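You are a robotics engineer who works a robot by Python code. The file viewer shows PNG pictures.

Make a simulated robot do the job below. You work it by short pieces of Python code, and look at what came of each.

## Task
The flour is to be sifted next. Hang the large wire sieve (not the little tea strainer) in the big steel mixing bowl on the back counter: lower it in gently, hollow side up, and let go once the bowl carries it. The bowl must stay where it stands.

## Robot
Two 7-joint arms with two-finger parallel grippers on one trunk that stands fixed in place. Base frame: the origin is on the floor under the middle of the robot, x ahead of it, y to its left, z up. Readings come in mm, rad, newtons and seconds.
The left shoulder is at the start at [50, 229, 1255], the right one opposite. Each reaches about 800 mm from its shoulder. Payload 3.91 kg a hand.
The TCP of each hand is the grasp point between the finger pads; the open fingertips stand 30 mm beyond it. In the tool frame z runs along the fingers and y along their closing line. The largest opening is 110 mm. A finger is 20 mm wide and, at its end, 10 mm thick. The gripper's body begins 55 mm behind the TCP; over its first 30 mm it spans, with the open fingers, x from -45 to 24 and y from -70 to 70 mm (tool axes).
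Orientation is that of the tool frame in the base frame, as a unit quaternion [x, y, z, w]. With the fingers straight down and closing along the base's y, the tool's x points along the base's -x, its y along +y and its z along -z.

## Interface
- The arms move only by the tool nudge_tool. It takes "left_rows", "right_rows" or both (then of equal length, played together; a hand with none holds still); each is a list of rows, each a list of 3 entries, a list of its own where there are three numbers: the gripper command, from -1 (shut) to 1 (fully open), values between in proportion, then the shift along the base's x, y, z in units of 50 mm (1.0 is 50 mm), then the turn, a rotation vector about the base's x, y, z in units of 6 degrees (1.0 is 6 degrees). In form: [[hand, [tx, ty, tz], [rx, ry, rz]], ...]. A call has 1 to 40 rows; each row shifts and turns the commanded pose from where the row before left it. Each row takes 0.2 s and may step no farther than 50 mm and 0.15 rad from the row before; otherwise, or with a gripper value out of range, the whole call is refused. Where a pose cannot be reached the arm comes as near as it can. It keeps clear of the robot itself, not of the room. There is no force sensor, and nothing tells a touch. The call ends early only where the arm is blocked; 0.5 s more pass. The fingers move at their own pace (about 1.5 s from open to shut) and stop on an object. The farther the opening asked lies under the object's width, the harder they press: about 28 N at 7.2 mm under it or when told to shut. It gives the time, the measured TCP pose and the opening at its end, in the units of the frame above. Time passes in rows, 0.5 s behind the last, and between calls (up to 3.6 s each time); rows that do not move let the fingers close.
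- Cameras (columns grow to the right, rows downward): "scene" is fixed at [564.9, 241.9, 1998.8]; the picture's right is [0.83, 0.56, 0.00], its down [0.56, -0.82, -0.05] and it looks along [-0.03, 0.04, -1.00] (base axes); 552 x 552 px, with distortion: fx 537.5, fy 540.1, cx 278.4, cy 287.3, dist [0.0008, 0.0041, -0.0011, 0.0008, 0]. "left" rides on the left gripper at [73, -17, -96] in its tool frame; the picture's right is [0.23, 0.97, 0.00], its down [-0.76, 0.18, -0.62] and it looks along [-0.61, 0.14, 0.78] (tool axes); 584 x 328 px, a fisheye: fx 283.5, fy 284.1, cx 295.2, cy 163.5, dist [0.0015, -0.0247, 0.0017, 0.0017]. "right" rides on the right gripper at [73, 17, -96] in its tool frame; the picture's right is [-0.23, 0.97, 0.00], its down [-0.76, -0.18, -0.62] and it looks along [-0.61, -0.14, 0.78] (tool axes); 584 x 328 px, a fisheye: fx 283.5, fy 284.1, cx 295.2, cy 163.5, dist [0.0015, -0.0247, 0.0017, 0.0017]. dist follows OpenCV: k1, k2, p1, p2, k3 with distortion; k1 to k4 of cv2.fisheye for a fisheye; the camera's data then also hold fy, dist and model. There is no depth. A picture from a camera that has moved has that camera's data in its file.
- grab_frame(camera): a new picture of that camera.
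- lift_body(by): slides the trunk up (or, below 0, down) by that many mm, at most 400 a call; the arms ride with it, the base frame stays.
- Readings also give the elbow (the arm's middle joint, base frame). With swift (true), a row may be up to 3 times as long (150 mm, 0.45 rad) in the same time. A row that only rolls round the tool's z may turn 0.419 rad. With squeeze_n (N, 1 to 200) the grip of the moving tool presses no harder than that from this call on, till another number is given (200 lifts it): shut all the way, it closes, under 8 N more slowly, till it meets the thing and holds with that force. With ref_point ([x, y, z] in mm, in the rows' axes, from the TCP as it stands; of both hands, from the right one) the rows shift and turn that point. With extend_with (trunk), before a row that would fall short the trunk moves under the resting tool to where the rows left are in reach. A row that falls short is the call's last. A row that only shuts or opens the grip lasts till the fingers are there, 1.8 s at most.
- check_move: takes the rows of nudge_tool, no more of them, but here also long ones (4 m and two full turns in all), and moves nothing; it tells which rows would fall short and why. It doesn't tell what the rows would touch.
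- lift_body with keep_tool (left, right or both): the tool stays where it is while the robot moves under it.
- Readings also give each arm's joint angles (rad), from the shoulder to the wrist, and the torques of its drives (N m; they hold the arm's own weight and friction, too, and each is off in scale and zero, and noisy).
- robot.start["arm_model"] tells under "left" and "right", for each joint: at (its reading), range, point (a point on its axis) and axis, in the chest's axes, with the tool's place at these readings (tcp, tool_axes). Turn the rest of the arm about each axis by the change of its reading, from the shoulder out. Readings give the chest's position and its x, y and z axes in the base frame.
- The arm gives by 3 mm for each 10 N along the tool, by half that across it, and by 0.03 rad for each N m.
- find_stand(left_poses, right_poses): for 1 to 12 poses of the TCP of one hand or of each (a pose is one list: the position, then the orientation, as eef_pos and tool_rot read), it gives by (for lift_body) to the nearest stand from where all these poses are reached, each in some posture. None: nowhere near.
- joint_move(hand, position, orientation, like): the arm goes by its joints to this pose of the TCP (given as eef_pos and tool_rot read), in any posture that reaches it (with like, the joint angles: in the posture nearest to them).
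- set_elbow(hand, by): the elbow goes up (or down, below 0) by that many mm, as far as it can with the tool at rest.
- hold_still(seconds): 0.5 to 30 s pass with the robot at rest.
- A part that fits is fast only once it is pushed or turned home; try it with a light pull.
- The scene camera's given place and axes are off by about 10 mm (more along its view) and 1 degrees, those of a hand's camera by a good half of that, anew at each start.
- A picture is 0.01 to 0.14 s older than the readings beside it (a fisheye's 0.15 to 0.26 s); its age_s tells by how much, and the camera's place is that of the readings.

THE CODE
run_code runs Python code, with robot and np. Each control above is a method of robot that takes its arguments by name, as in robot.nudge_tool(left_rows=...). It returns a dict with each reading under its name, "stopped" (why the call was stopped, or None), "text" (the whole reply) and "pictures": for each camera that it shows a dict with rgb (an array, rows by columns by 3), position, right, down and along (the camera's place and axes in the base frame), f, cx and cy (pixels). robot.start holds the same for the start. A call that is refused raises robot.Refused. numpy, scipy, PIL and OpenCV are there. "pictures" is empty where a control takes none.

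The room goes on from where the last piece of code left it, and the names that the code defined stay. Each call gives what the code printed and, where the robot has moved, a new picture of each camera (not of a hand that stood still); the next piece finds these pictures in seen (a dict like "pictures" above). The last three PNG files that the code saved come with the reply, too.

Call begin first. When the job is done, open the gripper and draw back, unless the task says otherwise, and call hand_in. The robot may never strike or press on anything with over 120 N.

Request:
begin()

```text
The code runs in /workdir/runs/start0.
t: 0.0
left_eef_pos: [306.1, 399.8, 1280.1]
left_tool_rot: [0.0, 1.0, 0.0, 0.001]
left_finger_gap: 110.2
left_joint angles: [0.272, 2.131, 0.086, 1.948, 2.22, -1.696, 0.367]
left_joint torques: [3.84, 10.55, 4.35, -3.65, 0.0, -0.08, 0.06]
left_elbow: [25.2, 493.0, 1423.4]
right_eef_pos: [351.9, 24.6, 1321.2]
right_tool_rot: [0.0, 1.0, -0.001, 0.0]
right_finger_gap: 109.9
right_joint angles: [2.018, 0.131, -1.251, 1.517, 2.026, -1.939, 1.546]
right_joint torques: [10.83, 1.45, 5.31, -1.67, -0.14, -0.15, 0.07]
right_elbow: [329.2, -251.7, 1394.1]
trunk travel left (down, up): [-475.0, 28.0]
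chest position: [-1.8, -0.2, 1253.7]
chest axes: [[1.0, -0.0002, 0.0], [0.0002, 1.0, 0.0], [0.0, 0.0, 1.0]]
at 0 s; pictures: scene, right, left
```

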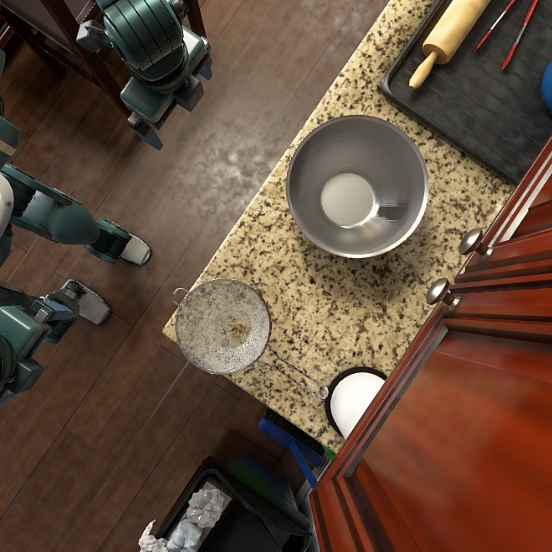

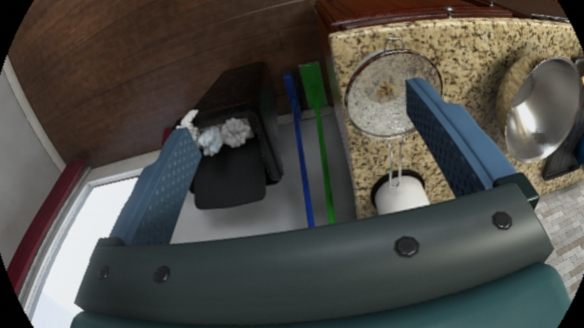

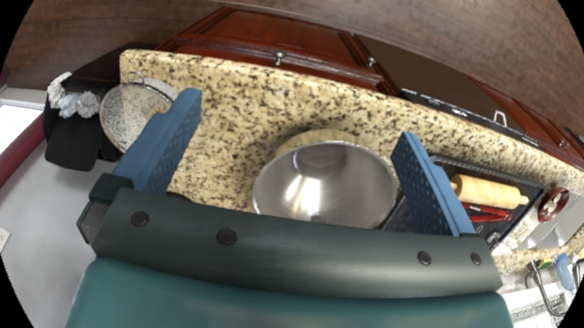

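```python
from PIL import Image
import cv2
print(robot.start.keys())
for k,v in robot.start['pictures'].items():
    print(k,{a:(b if a!='rgb' else b.shape) for a,b in v.items()})
print(robot.start['arm_model'])
p=robot.start['pictures']
Image.fromarray(p['scene']['rgb']).resize((1380,1380),Image.LANCZOS).save('s.png')
Image.fromarray(p['scene']['rgb'][250:460,150:400]).resize((1500,1260),Image.BICUBIC).save('s2.png')
Image.fromarray(p['right']['rgb'][0:230,300:584]).resize((284*5,230*5),Image.BICUBIC).save('s3.png')
```

```text
dict_keys(['stopped', 'text', 't', 'left_eef_pos', 'left_tool_rot', 'left_finger_gap', 'left_joint angles', 'left_joint torques', 'left_elbow', 'right_eef_pos', 'right_tool_rot', 'right_finger_gap', 'right_joint angles', 'right_joint torques', 'right_elbow', 'trunk travel left (down, up)', 'chest position', 'chest axes', 'pictures', 'arm_model'])
scene {'position': array([ 564.9,  241.9, 1998.8]), 'right': array([0.826 , 0.5636, 0.    ]), 'down': array([ 0.5628, -0.8248, -0.0537]), 'along': array([-0.0303,  0.0444, -0.9986]), 'f': 537.5, 'cx': 278.4, 'cy': 287.3, 'fy': 540.1, 'dist': array([ 0.0008,  0.0041, -0.0011,  0.0008,  0.    ]), 'model': 'radial', 'age_s': 0.037, 'rgb': (552, 552, 3)}
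right {'position': array([ 279.6,   41.8, 1415.9]), 'right': array([ 0.2284,  0.9736, -0.001 ]), 'down': array([ 0.7618, -0.1781,  0.6229]), 'along': array([ 0.6062, -0.143 , -0.7823]), 'f': 283.5, 'cx': 295.2, 'cy': 163.5, 'fy': 284.1, 'dist': array([ 0.0015, -0.0247,  0.0017,  0.0017]), 'model': 'fisheye', 'age_s': 0.229, 'rgb': (328, 584, 3)}
left {'position': array([ 232.3,  381.6, 1375.9]), 'right': array([-0.2274,  0.9738, -0.0011]), 'down': array([0.7601, 0.1782, 0.6249]), 'along': array([ 0.6087,  0.1413, -0.7807]), 'f': 283.5, 'cx': 295.2, 'cy': 163.5, 'fy': 284.1, 'dist': array([ 0.0015, -0.0247,  0.0017,  0.0017]), 'model': 'fisheye', 'age_s': 0.246, 'rgb': (328, 584, 3)}
{'left': {'at': [0.27297, 2.13122, 0.08587, 1.94709, 2.22058, -1.69681, 0.36582], 'range': [[-1.15192, 2.96706], [-0.40143, 2.56563], [-2.56563, 2.56563], [0.03491, 2.51327], [-2.86234, 2.86234], [-2.00713, 2.00713], [-3.00197, 3.00197]], 'point': [[50.0, 164.6, 0.0], [50.0, 229.0, 0.0], [36.7, 307.8, 47.6], [24.4, 490.7, 165.4], [117.6, 472.1, 189.6], [306.7, 400.0, 215.5], [306.7, 400.0, 160.5]], 'axis': [[0.0, -1.0, 0.0], [0.963, 0.0, 0.2696], [0.1433, -0.8471, -0.5118], [0.3101, 0.5295, -0.7896], [-0.9268, 0.3536, -0.1268], [-0.3565, -0.9343, -0.0004], [-0.0011, 0.0, 1.0]], 'slides': [False, False, False, False, False, False, False], 'tcp': [306.9, 400.0, 25.5], 'tool_axes': [[-1.0, -0.0013, -0.0011], [-0.0013, 1.0, 0.0], [0.0011, 0.0, -1.0]]}, 'right': {'at': [2.01847, 0.13003, -1.25088, 1.51652, 2.02598, -1.93854, 1.54619], 'range': [[-1.15192, 2.96706], [-0.40143, 2.56563], [-2.56563, 2.56563], [0.03491, 2.51327], [-2.86234, 2.86234], [-2.00713, 2.00713], [-3.00197, 3.00197]], 'point': [[50.0, -164.6, 0.0], [50.0, -229.0, 0.0], [133.1, -241.1, 39.9], [326.6, -250.4, 139.8], [346.7, -164.5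, 182.5], [351.5, 25.8, 255.9], [351.5, 25.8, 200.9]], 'axis': [[0.0, -1.0, 0.0], [0.4328, 0.0, -0.9015], [0.8939, -0.1297, 0.4291], [-0.4476, -0.3119, 0.8381], [0.0234, 0.9328, 0.3596], [0.9997, -0.0251, 0.0001], [0.0001, 0.0001, -1.0]], 'slides': [False, False, False, False, False, False, False], 'tcp': [351.5, 25.9, 65.9], 'tool_axes': [[-1.0, 0.0005, -0.0001], [0.0005, 1.0, 0.0001], [0.0001, 0.0001, -1.0]]}}
at 0 s; pictures: s.png, s2.png, s3.png
```

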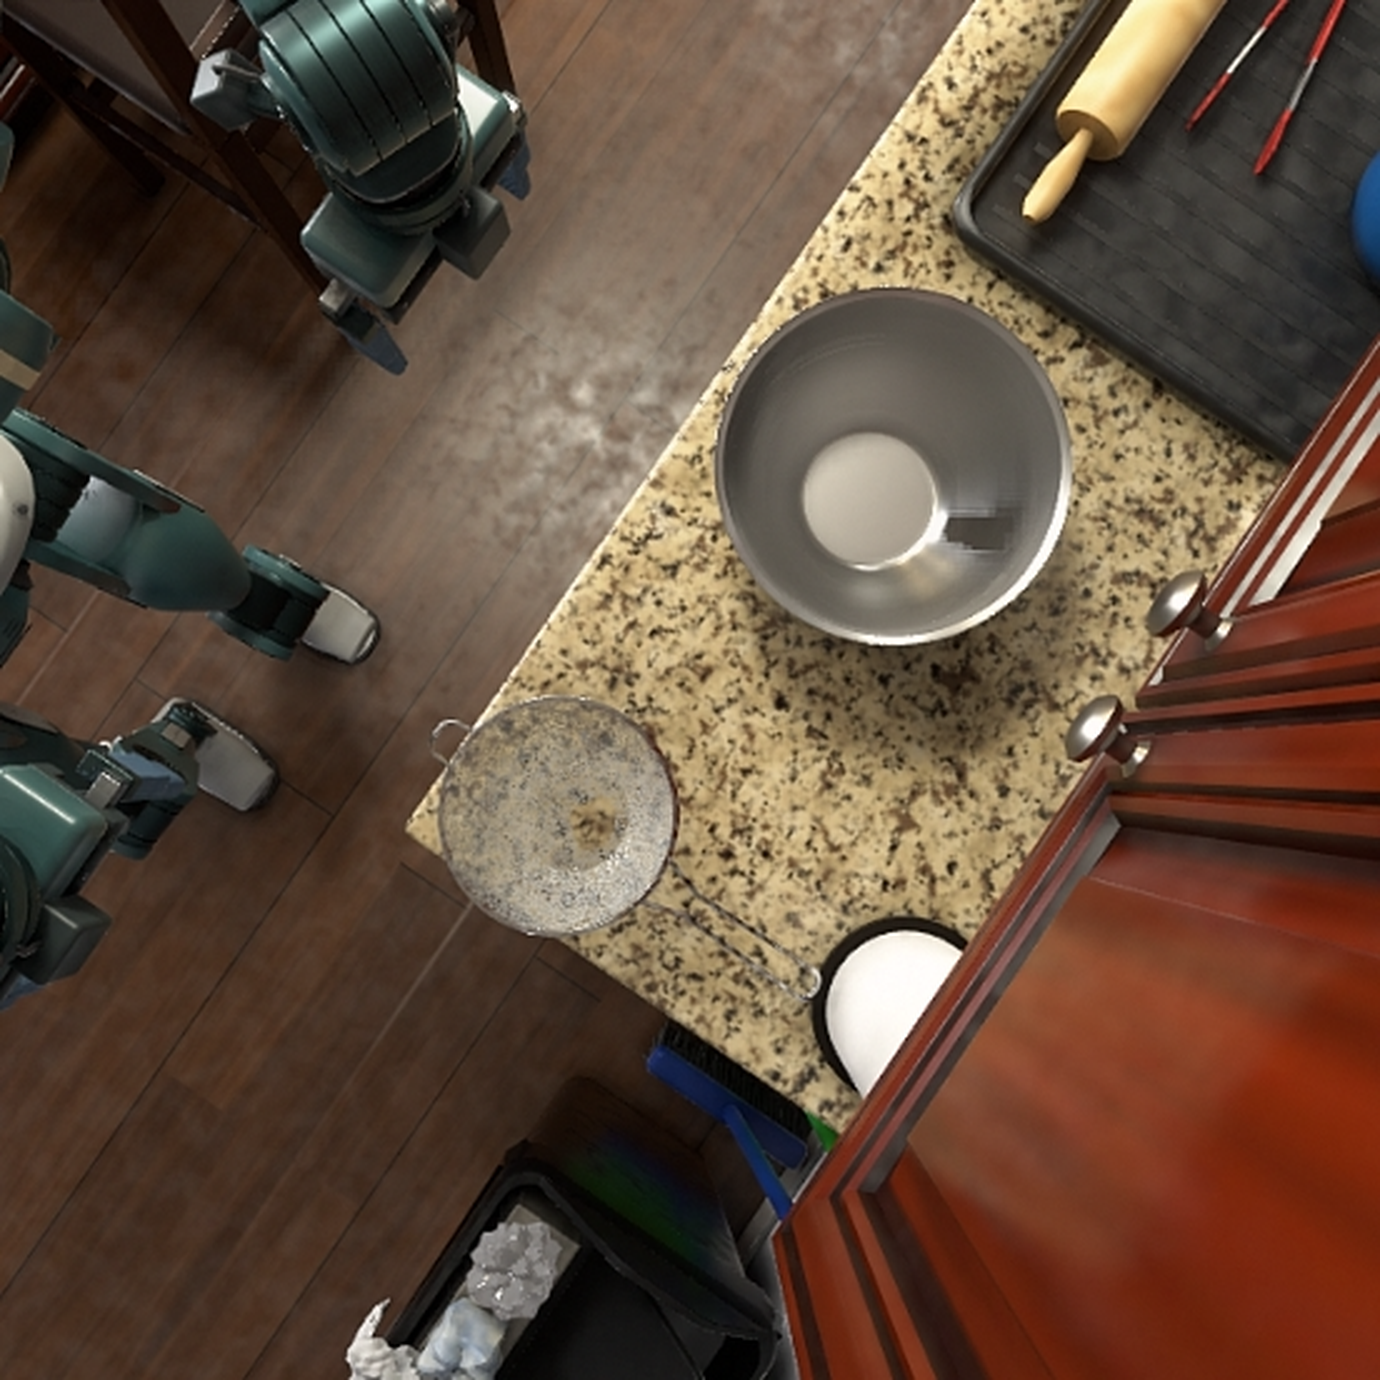

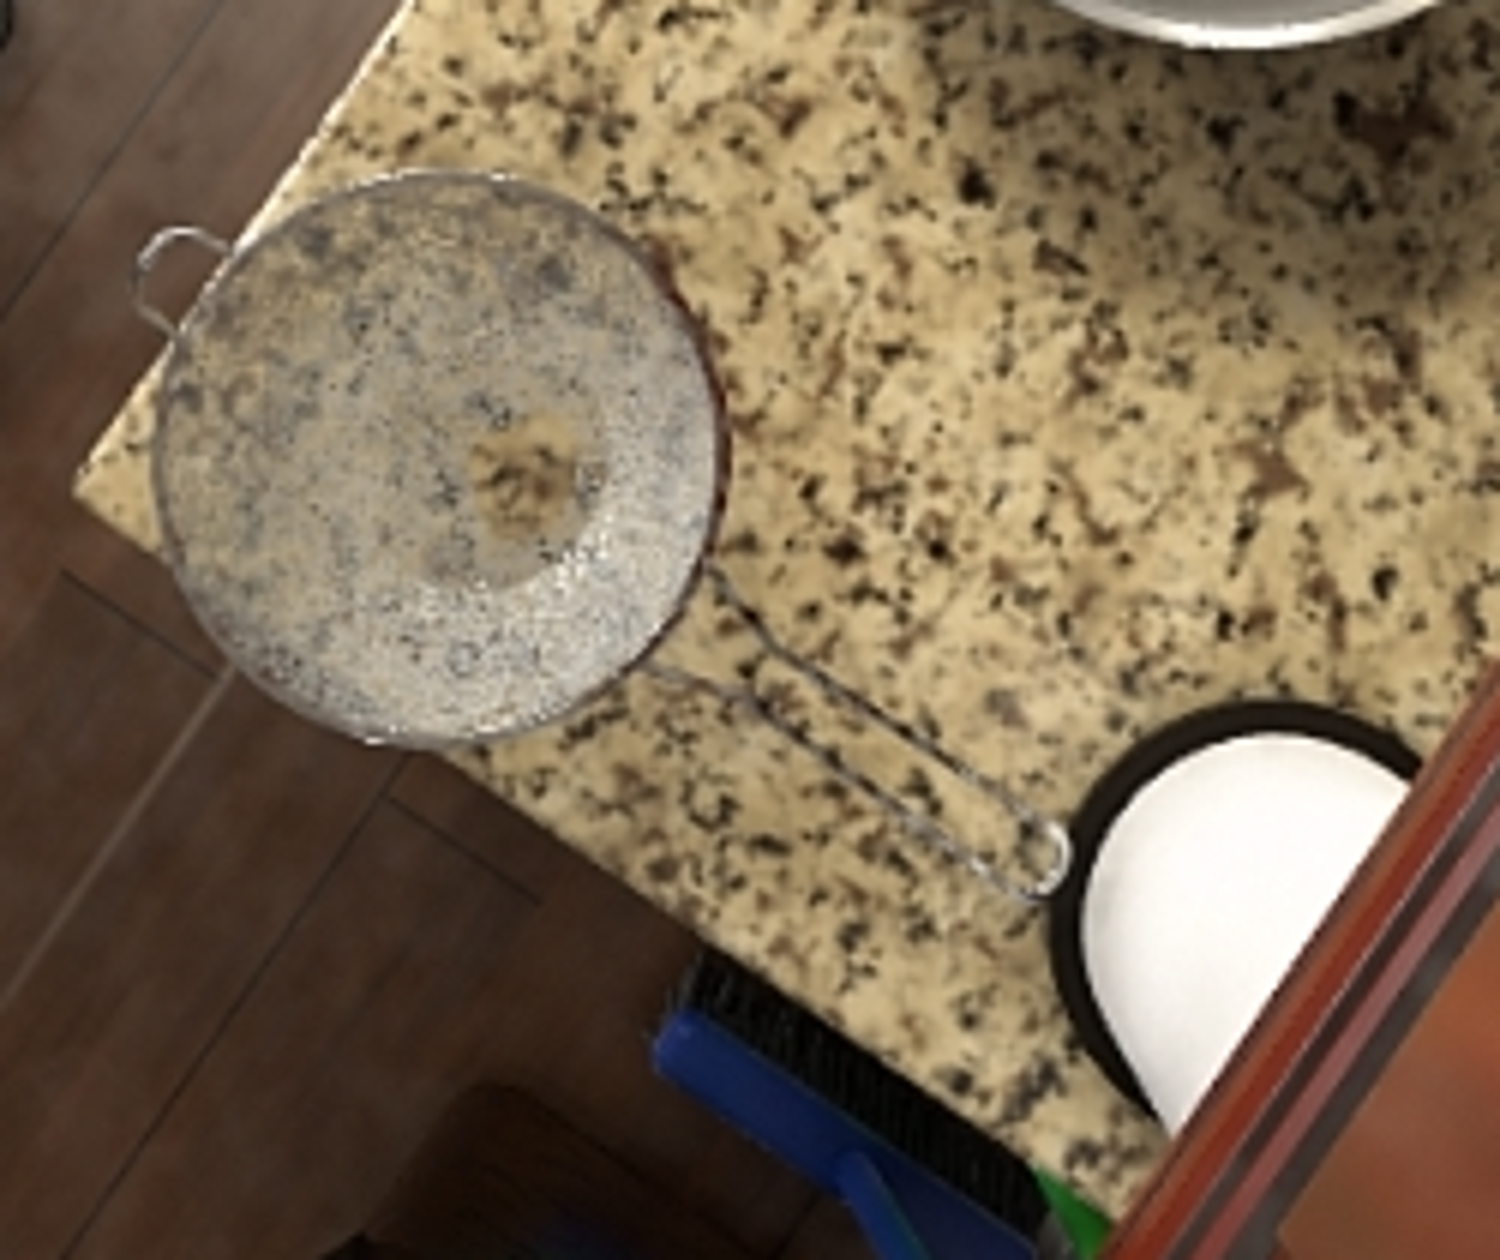

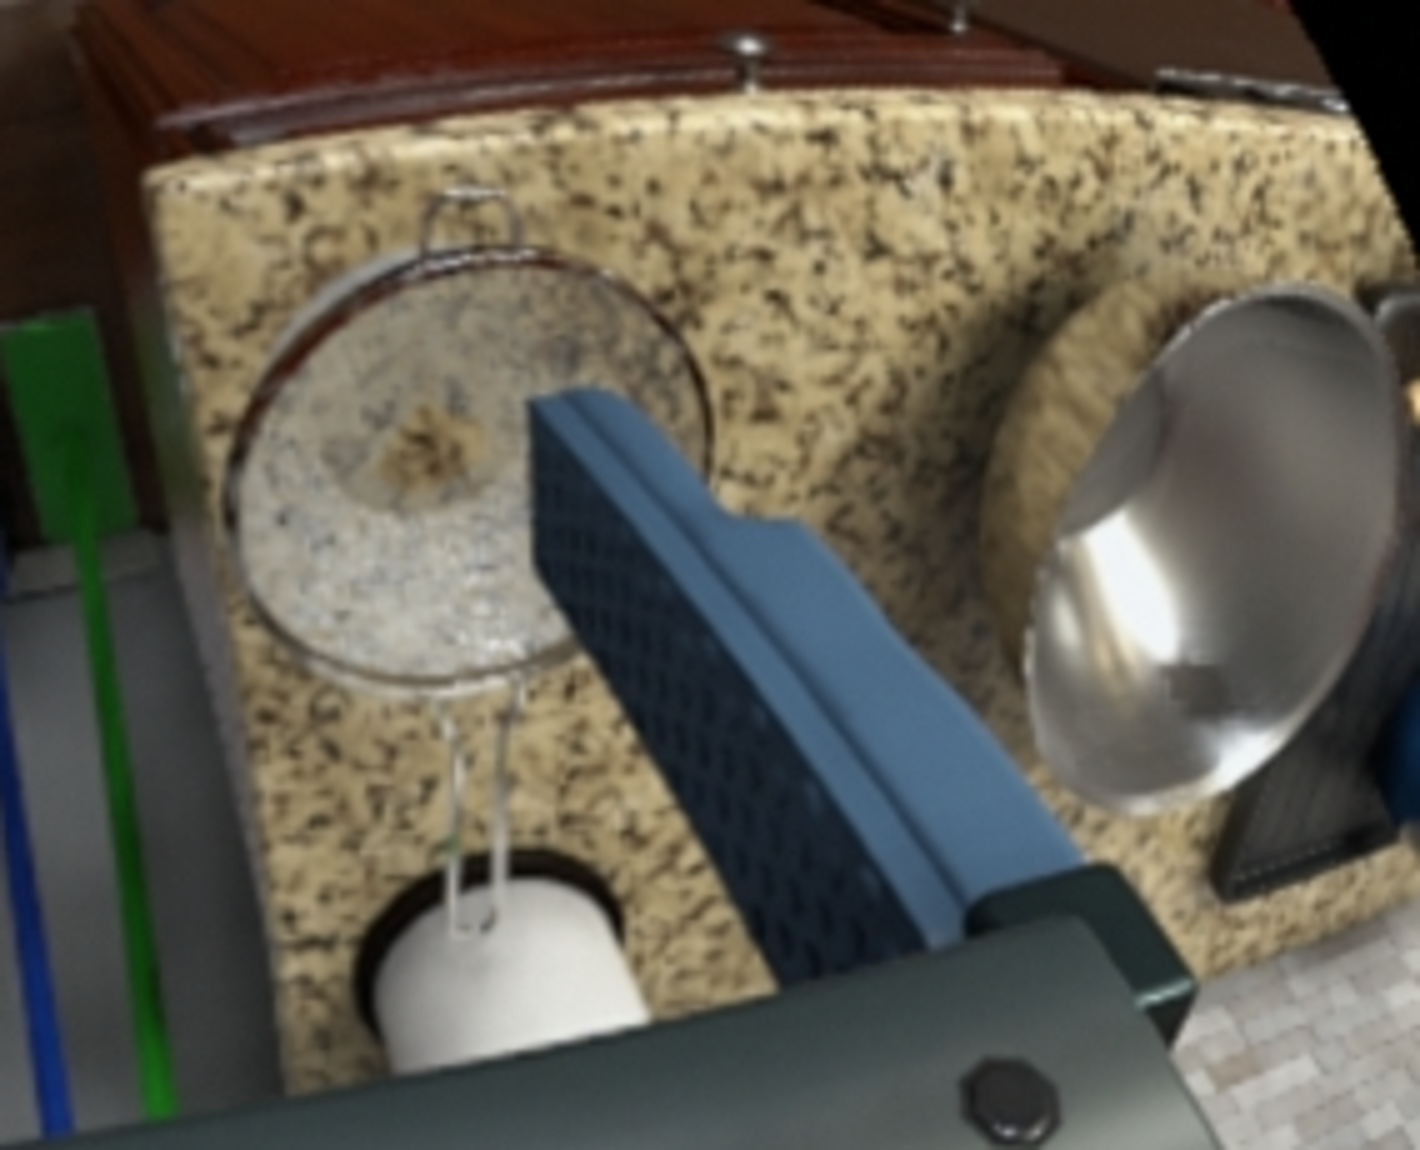

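```python
from scipy.spatial.transform import Rotation as Rot
from scipy.optimize import least_squares
def Kof(c): return np.array([[c['f'],0,c['cx']],[0,c['fy'],c['cy']],[0,0,1.]])
def Rof(c):
    R=np.array([c['right'],c['down'],c['along']]).T
    u,s,vt=np.linalg.svd(R); return u@vt
def ray(c,px):
    px=np.array(px,float).reshape(-1,1,2)
    if c['model']=='fisheye':
        x=(px[:,0,0]-c['cx'])/c['f']; y=(px[:,0,1]-c['cy'])/c['fy']
        td=np.hypot(x,y); th=td.copy(); k=c['dist']
        for _ in range(30):
            th=td/(1+k[0]*th**2+k[1]*th**4+k[2]*th**6+k[3]*th**8)
        s=np.sin(th)/np.maximum(td,1e-9)
        d=np.stack([x*s,y*s,np.cos(th)],1)
    else:
        n=cv2.undistortPoints(px,Kof(c),np.array(c['dist'])).reshape(-1,2)
        d=np.c_[n,np.ones(len(n))]; d/=np.linalg.norm(d,axis=1)[:,None]
    d=d@Rof(c).T
    return d[0] if len(d)==1 else d
def proj(c,P):
    P=np.array(P,float).reshape(-1,3)
    q=(P-c['position'])@Rof(c)
    if c['model']=='fisheye':
        r=np.hypot(q[:,0],q[:,1]); th=np.arctan2(r,q[:,2]); k=c['dist']
        td=th*(1+k[0]*th**2+k[1]*th**4+k[2]*th**6+k[3]*th**8)
        o=np.stack([c['f']*td*q[:,0]/r+c['cx'],c['fy']*td*q[:,1]/r+c['cy']],1)
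    else:
        o=cv2.projectPoints(q,np.zeros(3),np.zeros(3),Kof(c),np.array(c['dist']))[0].reshape(-1,2)
    return o
def tri(obs):
    A=np.zeros((3,3));b=np.zeros(3)
    for c,px in obs:
        d=ray(c,px);M=np.eye(3)-np.outer(d,d);A+=M;b+=M@c['position']
    P=np.linalg.solve(A,b)
    return P,[float(np.round(np.linalg.norm(np.cross(P-c['position'],ray(c,px))),1)) for c,px in obs]
def atz(c,px,z):
    d=ray(c,px); return c['position']+d*(z-c['position'][2])/d[2]
S0,R0,L0=p['scene'],p['right'],p['left']
def s2(x,y): return (150+(x+.5)/6-.5,250+(y+.5)/6-.5)
def s3(x,y): return (300+(x+.5)/5-.5,(y+.5)/5-.5)
np.set_printoptions(precision=1,suppress=True)
print('corner',tri([(S0,s2(72,492)),(R0,s3(145,178)),(L0,(121,51))]))
print('hook',tri([(S0,s2(148,245)),(R0,s3(472,192))]))
print('hend',tri([(S0,s2(1060,880)),(R0,s3(472,938))]))
print('bottom',tri([(S0,s2(522,478)),(R0,s3(425,455))]))
print('root1',tri([(S0,s2(705,565)),(R0,s3(520,680))]))
print('root2',tri([(S0,s2(640,665)),(R0,s3(445,700))]))
Image.fromarray(L0['rgb']).resize((584*3,328*3),Image.BICUBIC).save('l.png')
```

```text
corner (array([398.6,  82.2, 914.8]), [10.8, 9.5, 10.6])
hook (array([ 388.1,  166.6, 1024. ]), [9.3, 9.3])
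hend (array([724.9, 163.7, 983.8]), [6.3, 6.3])
bottom (array([515.4, 166.4, 934.6]), [9.2, 9.2])
root1 (array([579.8, 181. , 999.6]), [8.3, 8.3])
root2 (array([ 578.9,  147.5, 1006.7]), [5.5, 5.5])
at 0 s; pictures: l.png
```

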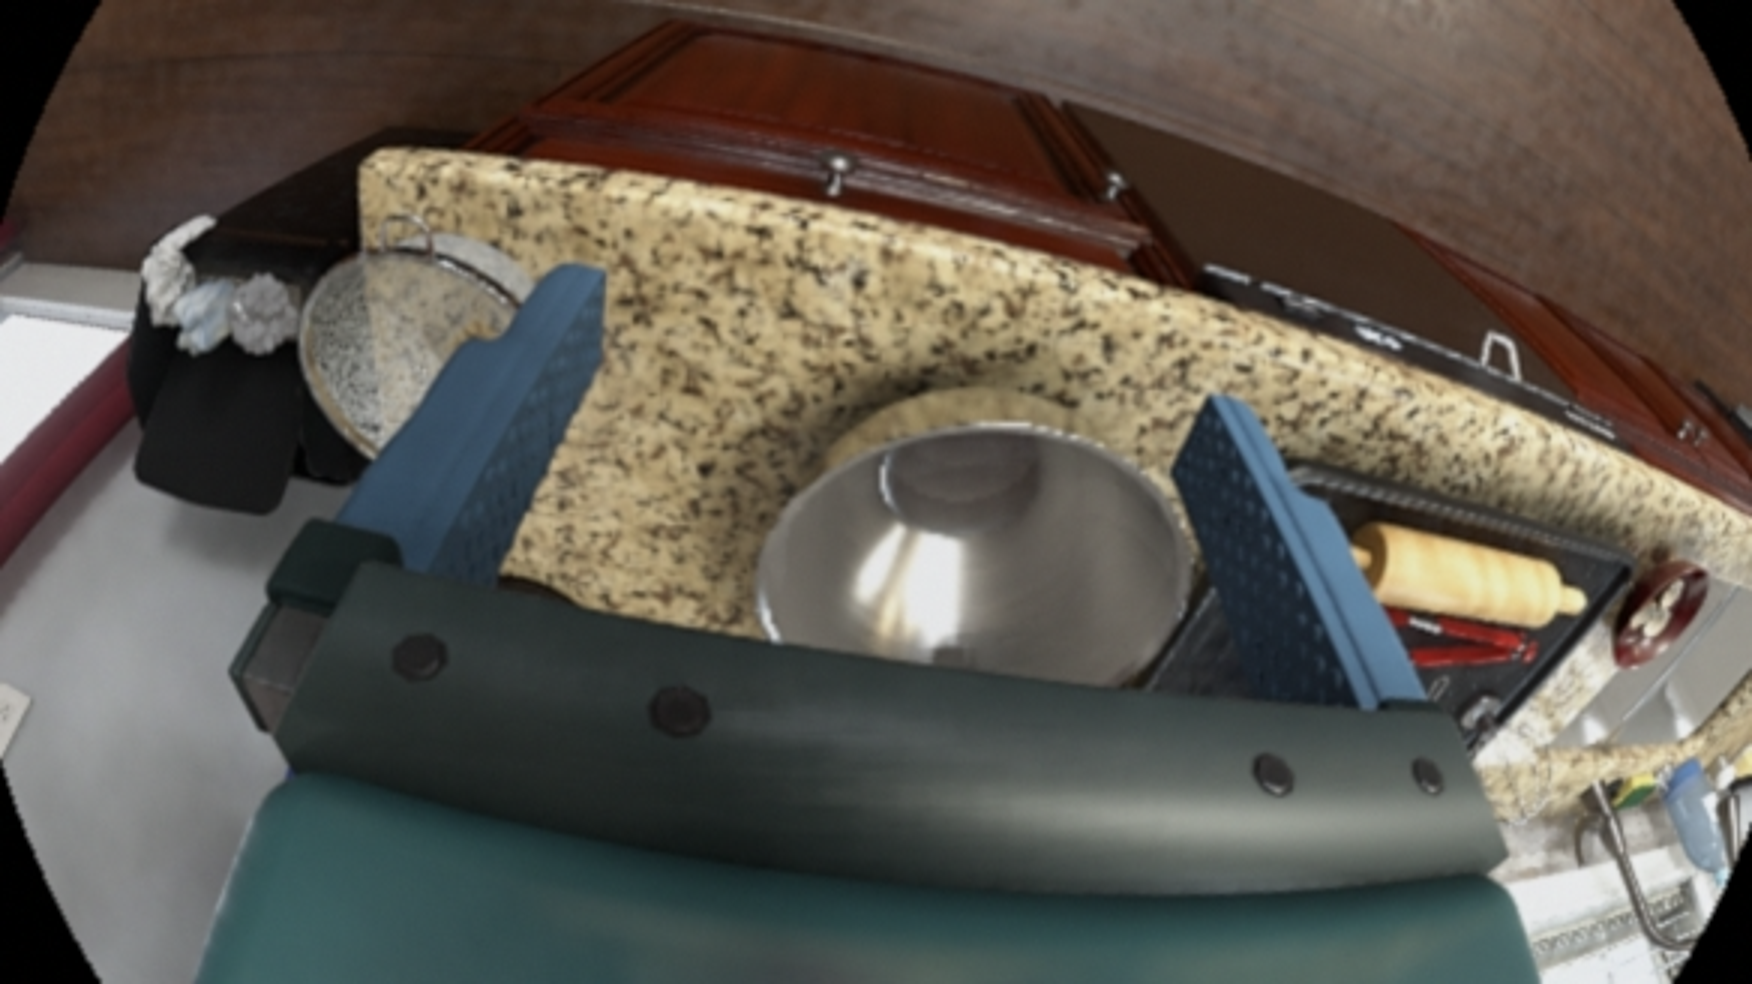

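```python
views=[('scene',S0),('right',R0),('left',L0)]
state=dict(robot.start)
grip={'left':1.0,'right':1.0}
def upd(r):
    for k,v in r.items():
        if k!='pictures': state[k]=v
    return r
def pose(h): return np.array(state[h+'_eef_pos'],float),Rot.from_quat(state[h+'_tool_rot'])
def mkrows(h,P,Q=None,step=25,astep=0.08,g=None,start=None):
    P0,Q0=start if start is not None else pose(h)
    if Q is None: Q=Q0
    d=np.array(P,float)-P0; rv=(Q*Q0.inv()).as_rotvec()
    n=int(max(1,np.ceil(np.linalg.norm(d)/step),np.ceil(np.linalg.norm(rv)/astep)))
    g=grip[h] if g is None else g
    return [[float(g),(d/n/50).tolist(),(np.degrees(rv)/n/6).tolist()] for _ in range(n)]
def show(h):
    P,Q=pose(h); print(h,P,np.round(Q.as_quat(),3).tolist(),'gap',state[h+'_finger_gap'],'elbow',state[h+'_elbow'],'q',state[h+'_joint angles'],'stopped',state.get('stopped'))
def move(h,P,Q=None,step=25,astep=0.08,g=None,**kw):
    rows=mkrows(h,P,Q,step,astep,g)
    if g is not None: grip[h]=g
    for i in range(0,len(rows),40):
        r=upd(robot.nudge_tool(**{h+'_rows':rows[i:i+40]},**kw))
        if r['stopped']: print('STOP',r['stopped']); break
    show(h); return r
def snap(cam,keep=True):
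    r=upd(robot.grab_frame(camera=cam)); c=r['pictures'][cam]
    if keep: views.append((cam,c))
    return c
def save(c,name,box=None,s=3):
    im=c['rgb'] if box is None else c['rgb'][box[1]:box[3],box[0]:box[2]]
    Image.fromarray(im).resize((im.shape[1]*s,im.shape[0]*s),Image.BICUBIC).save(name)
DOWN=Rot.from_quat([0,1,0,0])
def ori(yaw=0,pitch=0,roll=0):
    # pitch>0: fingers lean forward (+x) before yaw
    return Rot.from_euler('z',yaw,degrees=True)*Rot.from_euler('y',-pitch,degrees=True)*Rot.from_euler('x',roll,degrees=True)*DOWN
print(robot.check_move(right_rows=mkrows('right',[380,-120,1250],ori(40,10)))['text'])
print(robot.check_move(left_rows=mkrows('left',[450,430,1250],ori(0,10)))['text'])
for c,px in [(S0,(470,240)),(S0,(437,291))]:
    for z in (1400,1450,1500): print(atz(c,px,z))
for px in [(312,490),(440,305),(552,135)]:
    for z in (1350,1400,1450): print(atz(S0,px,z))
for px in [(357,115),(287,186),(428,186),(357,258)]:
    print(atz(S0,px,1040))
```

```text
every row is in reach
every row is in reach
[ 694.2  432.9 1400. ]
[ 683.4  417.  1450. ]
[ 672.6  401.  1500. ]
[ 695.1  364.7 1400. ]
[ 684.2  354.4 1450. ]
[ 673.3  344.2 1500. ]
[ 713.1   95.2 1350. ]
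[ 701.7  106.5 1400. ]
[ 690.3  117.8 1450. ]
[ 718.2  362.9 1350. ]
[ 706.4  353.6 1400. ]
[ 694.6  344.3 1450. ]
[ 717.2  612.9 1350. ]
[ 705.5  584.3 1400. ]
[ 693.7  555.7 1450. ]
[ 478.   622.3 1040. ]
[ 446.   443.6 1040. ]
[ 656.   586.7 1040. ]
[ 622.6  407.  1040. ]
at 0 s; pictures: scene
```

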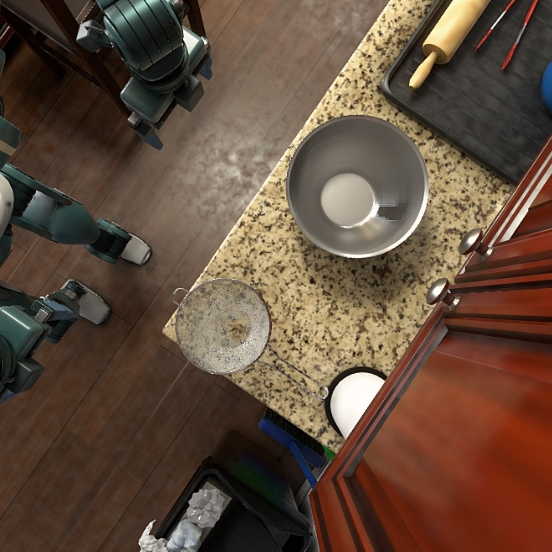

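```python
move('right',[400,-100,1230],ori(40,5)); R1=snap('right')
move('left',[470,510,1230],ori(0,0)); L1=snap('left')
move('left',[470,340,1200],ori(0,0)); L2=snap('left')
save(R1,'a.png');save(L1,'b.png');save(L2,'c.png')
```

```text
right [ 398.7  -98.5 1229.9] [-0.341, 0.939, 0.017, 0.041] gap 109.9 elbow [305.1, -387.6, 1340.8] q [1.878, 0.6, -1.396, 1.878, 1.876, -1.742, 0.635] stopped None
left [ 471.   509.6 1229.7] [0.001, 1.0, -0.001, 0.0] gap 110.2 elbow [174.3, 463.4, 1418.2] q [-0.559, 2.265, 0.351, 1.161, 2.225, -1.536, -0.105] stopped None
left [ 469.1  339.9 1201.1] [0.0, 1.0, 0.001, 0.0] gap 110.2 elbow [190.0, 441.2, 1438.2] q [-0.581, 2.363, 0.531, 1.593, 2.215, -1.381, 0.396] stopped None
at 6 s; pictures: scene, right, left, a.png, b.png, c.png
```

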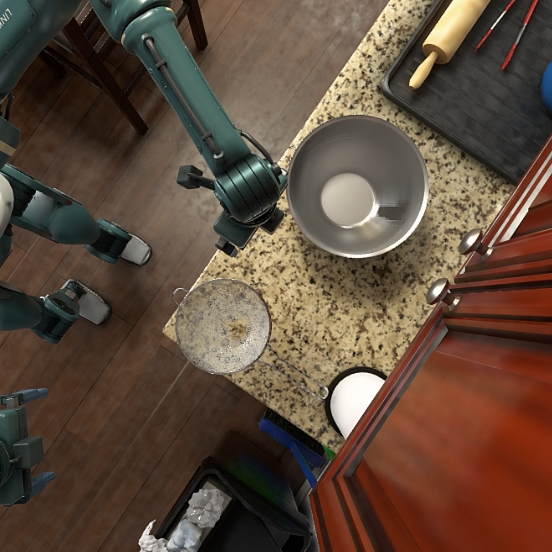

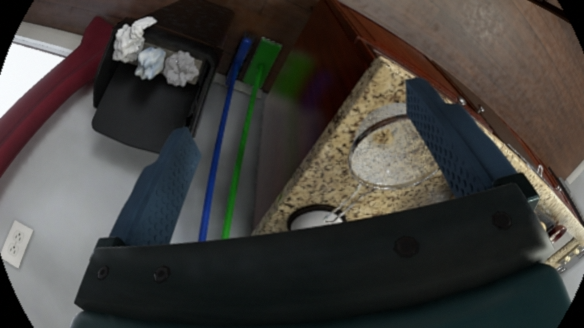

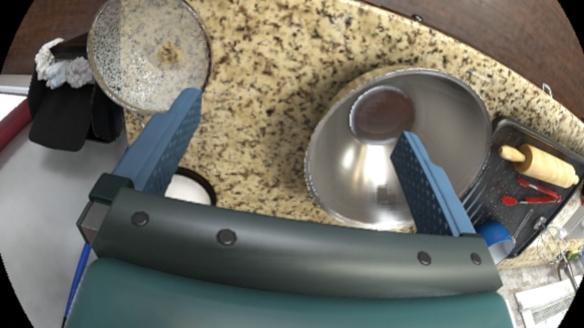

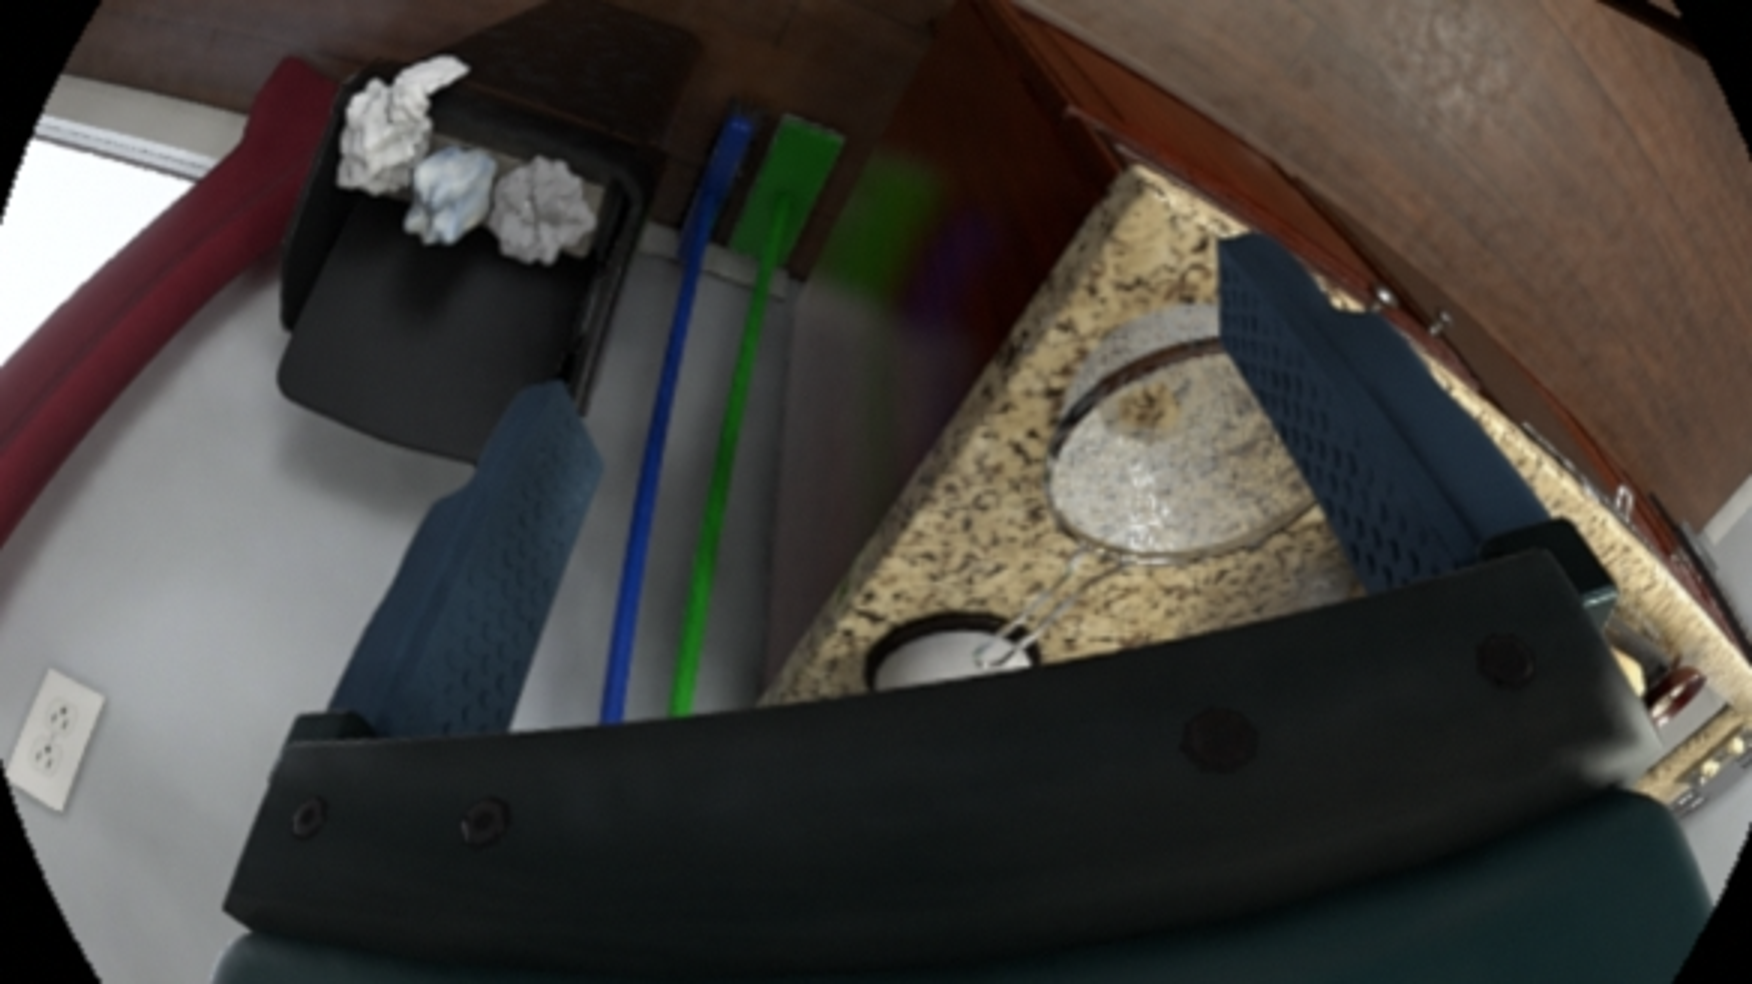

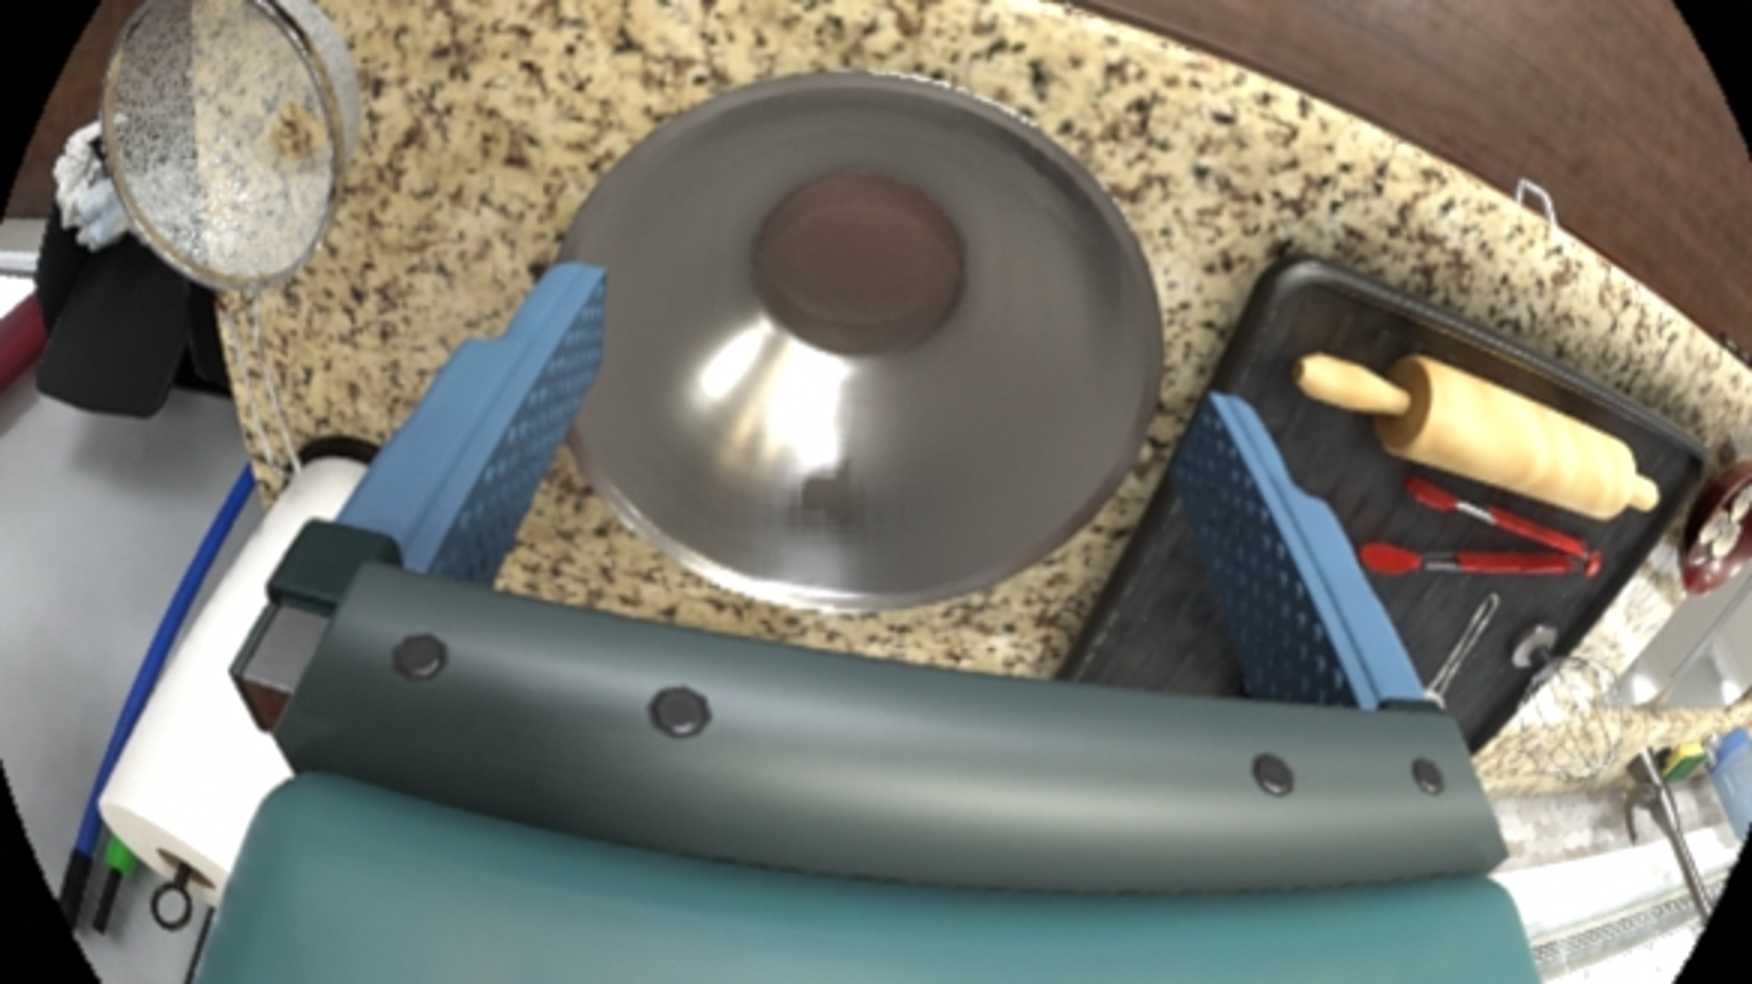

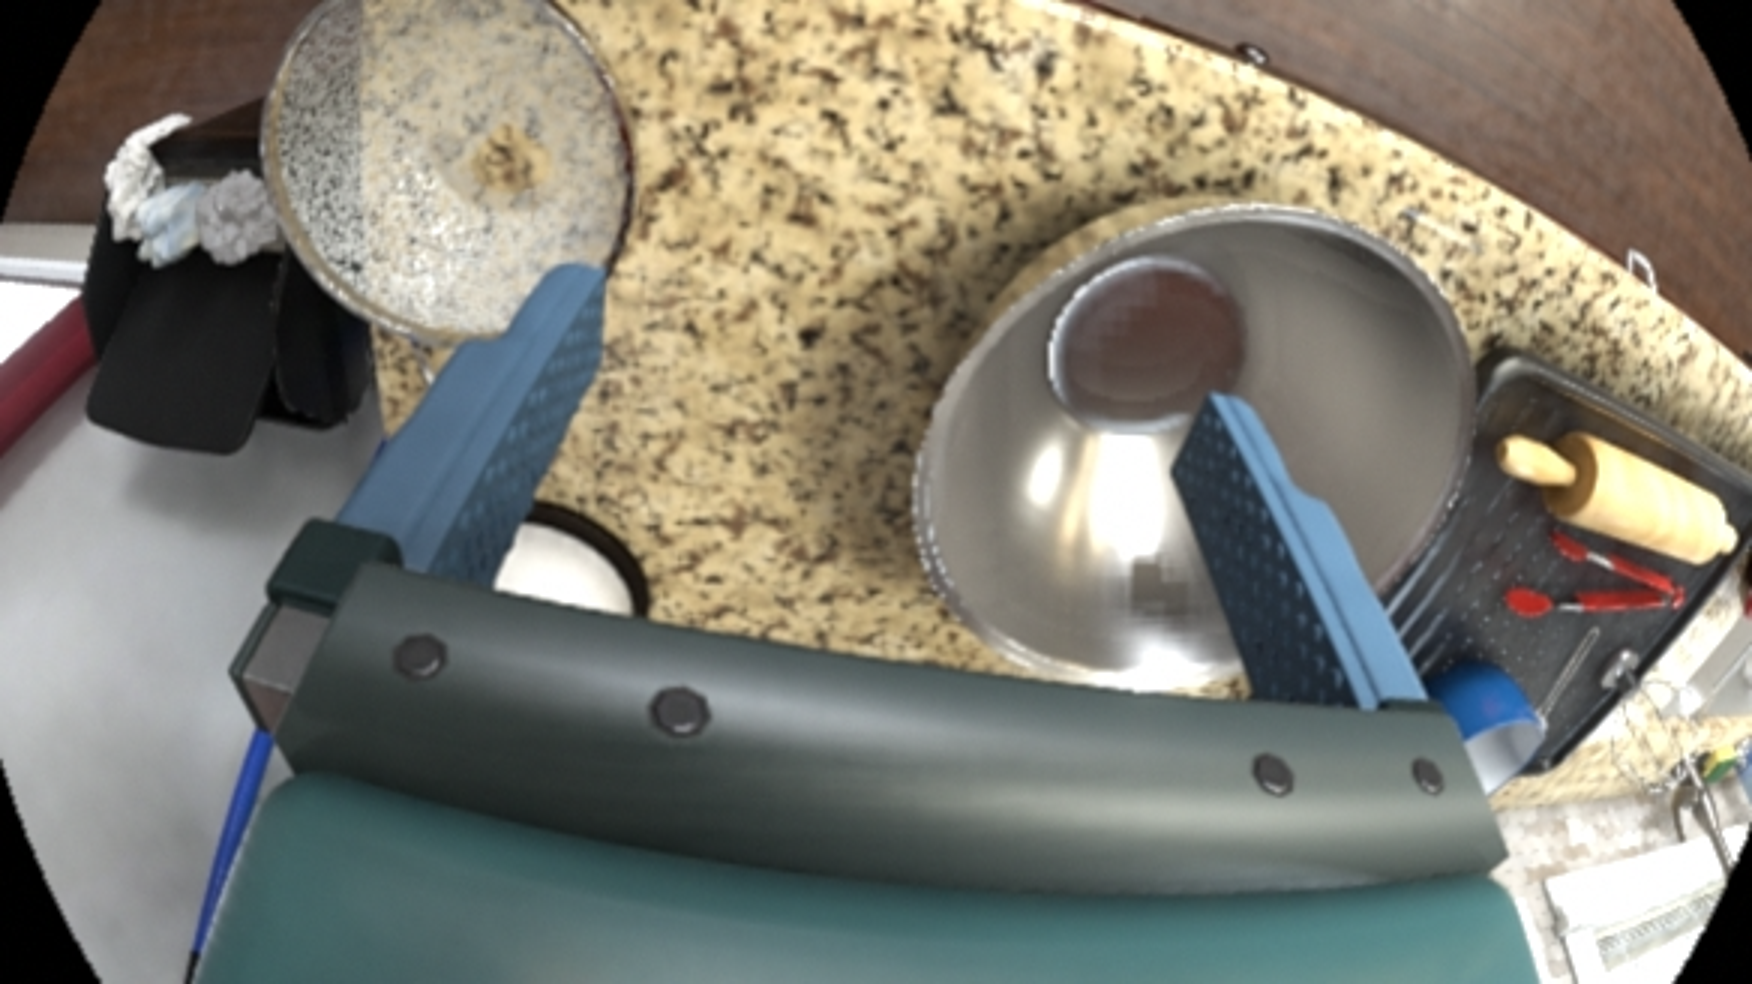

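```python
move('left',[520,330,1180],ori(-45,5)); L3=snap('left')
move('left',[480,200,1170],ori(-10,10)); L4=snap('left')
move('left',[560,190,1130],ori(0,5)); L5=snap('left')
save(L3,'a.png');save(L4,'b.png');save(L5,'c.png')
```

```text
left [ 521.1  329.8 1179.9] [0.379, 0.924, -0.018, 0.039] gap 110.2 elbow [225.0, 432.9, 1404.0] q [-0.801, 2.367, 0.714, 1.431, 2.166, -1.337, -0.407] stopped None
left [ 479.3  200.5 1170.1] [0.089, 0.992, -0.004, 0.089] gap 110.2 elbow [237.6, 408.9, 1425.2] q [-0.78, 2.471, 0.843, 1.805, 2.005, -1.169, 0.695] stopped None
left [ 550.2  193.3 1136.3] [0.012, 0.999, -0.001, 0.051] gap 110.2 elbow [300.7, 378.2, 1358.3] q [-1.147, 2.567, 1.127, 1.422, 1.888, -1.358, 0.73] stopped None
at 12 s; pictures: scene, left, a.png, b.png, c.png
```

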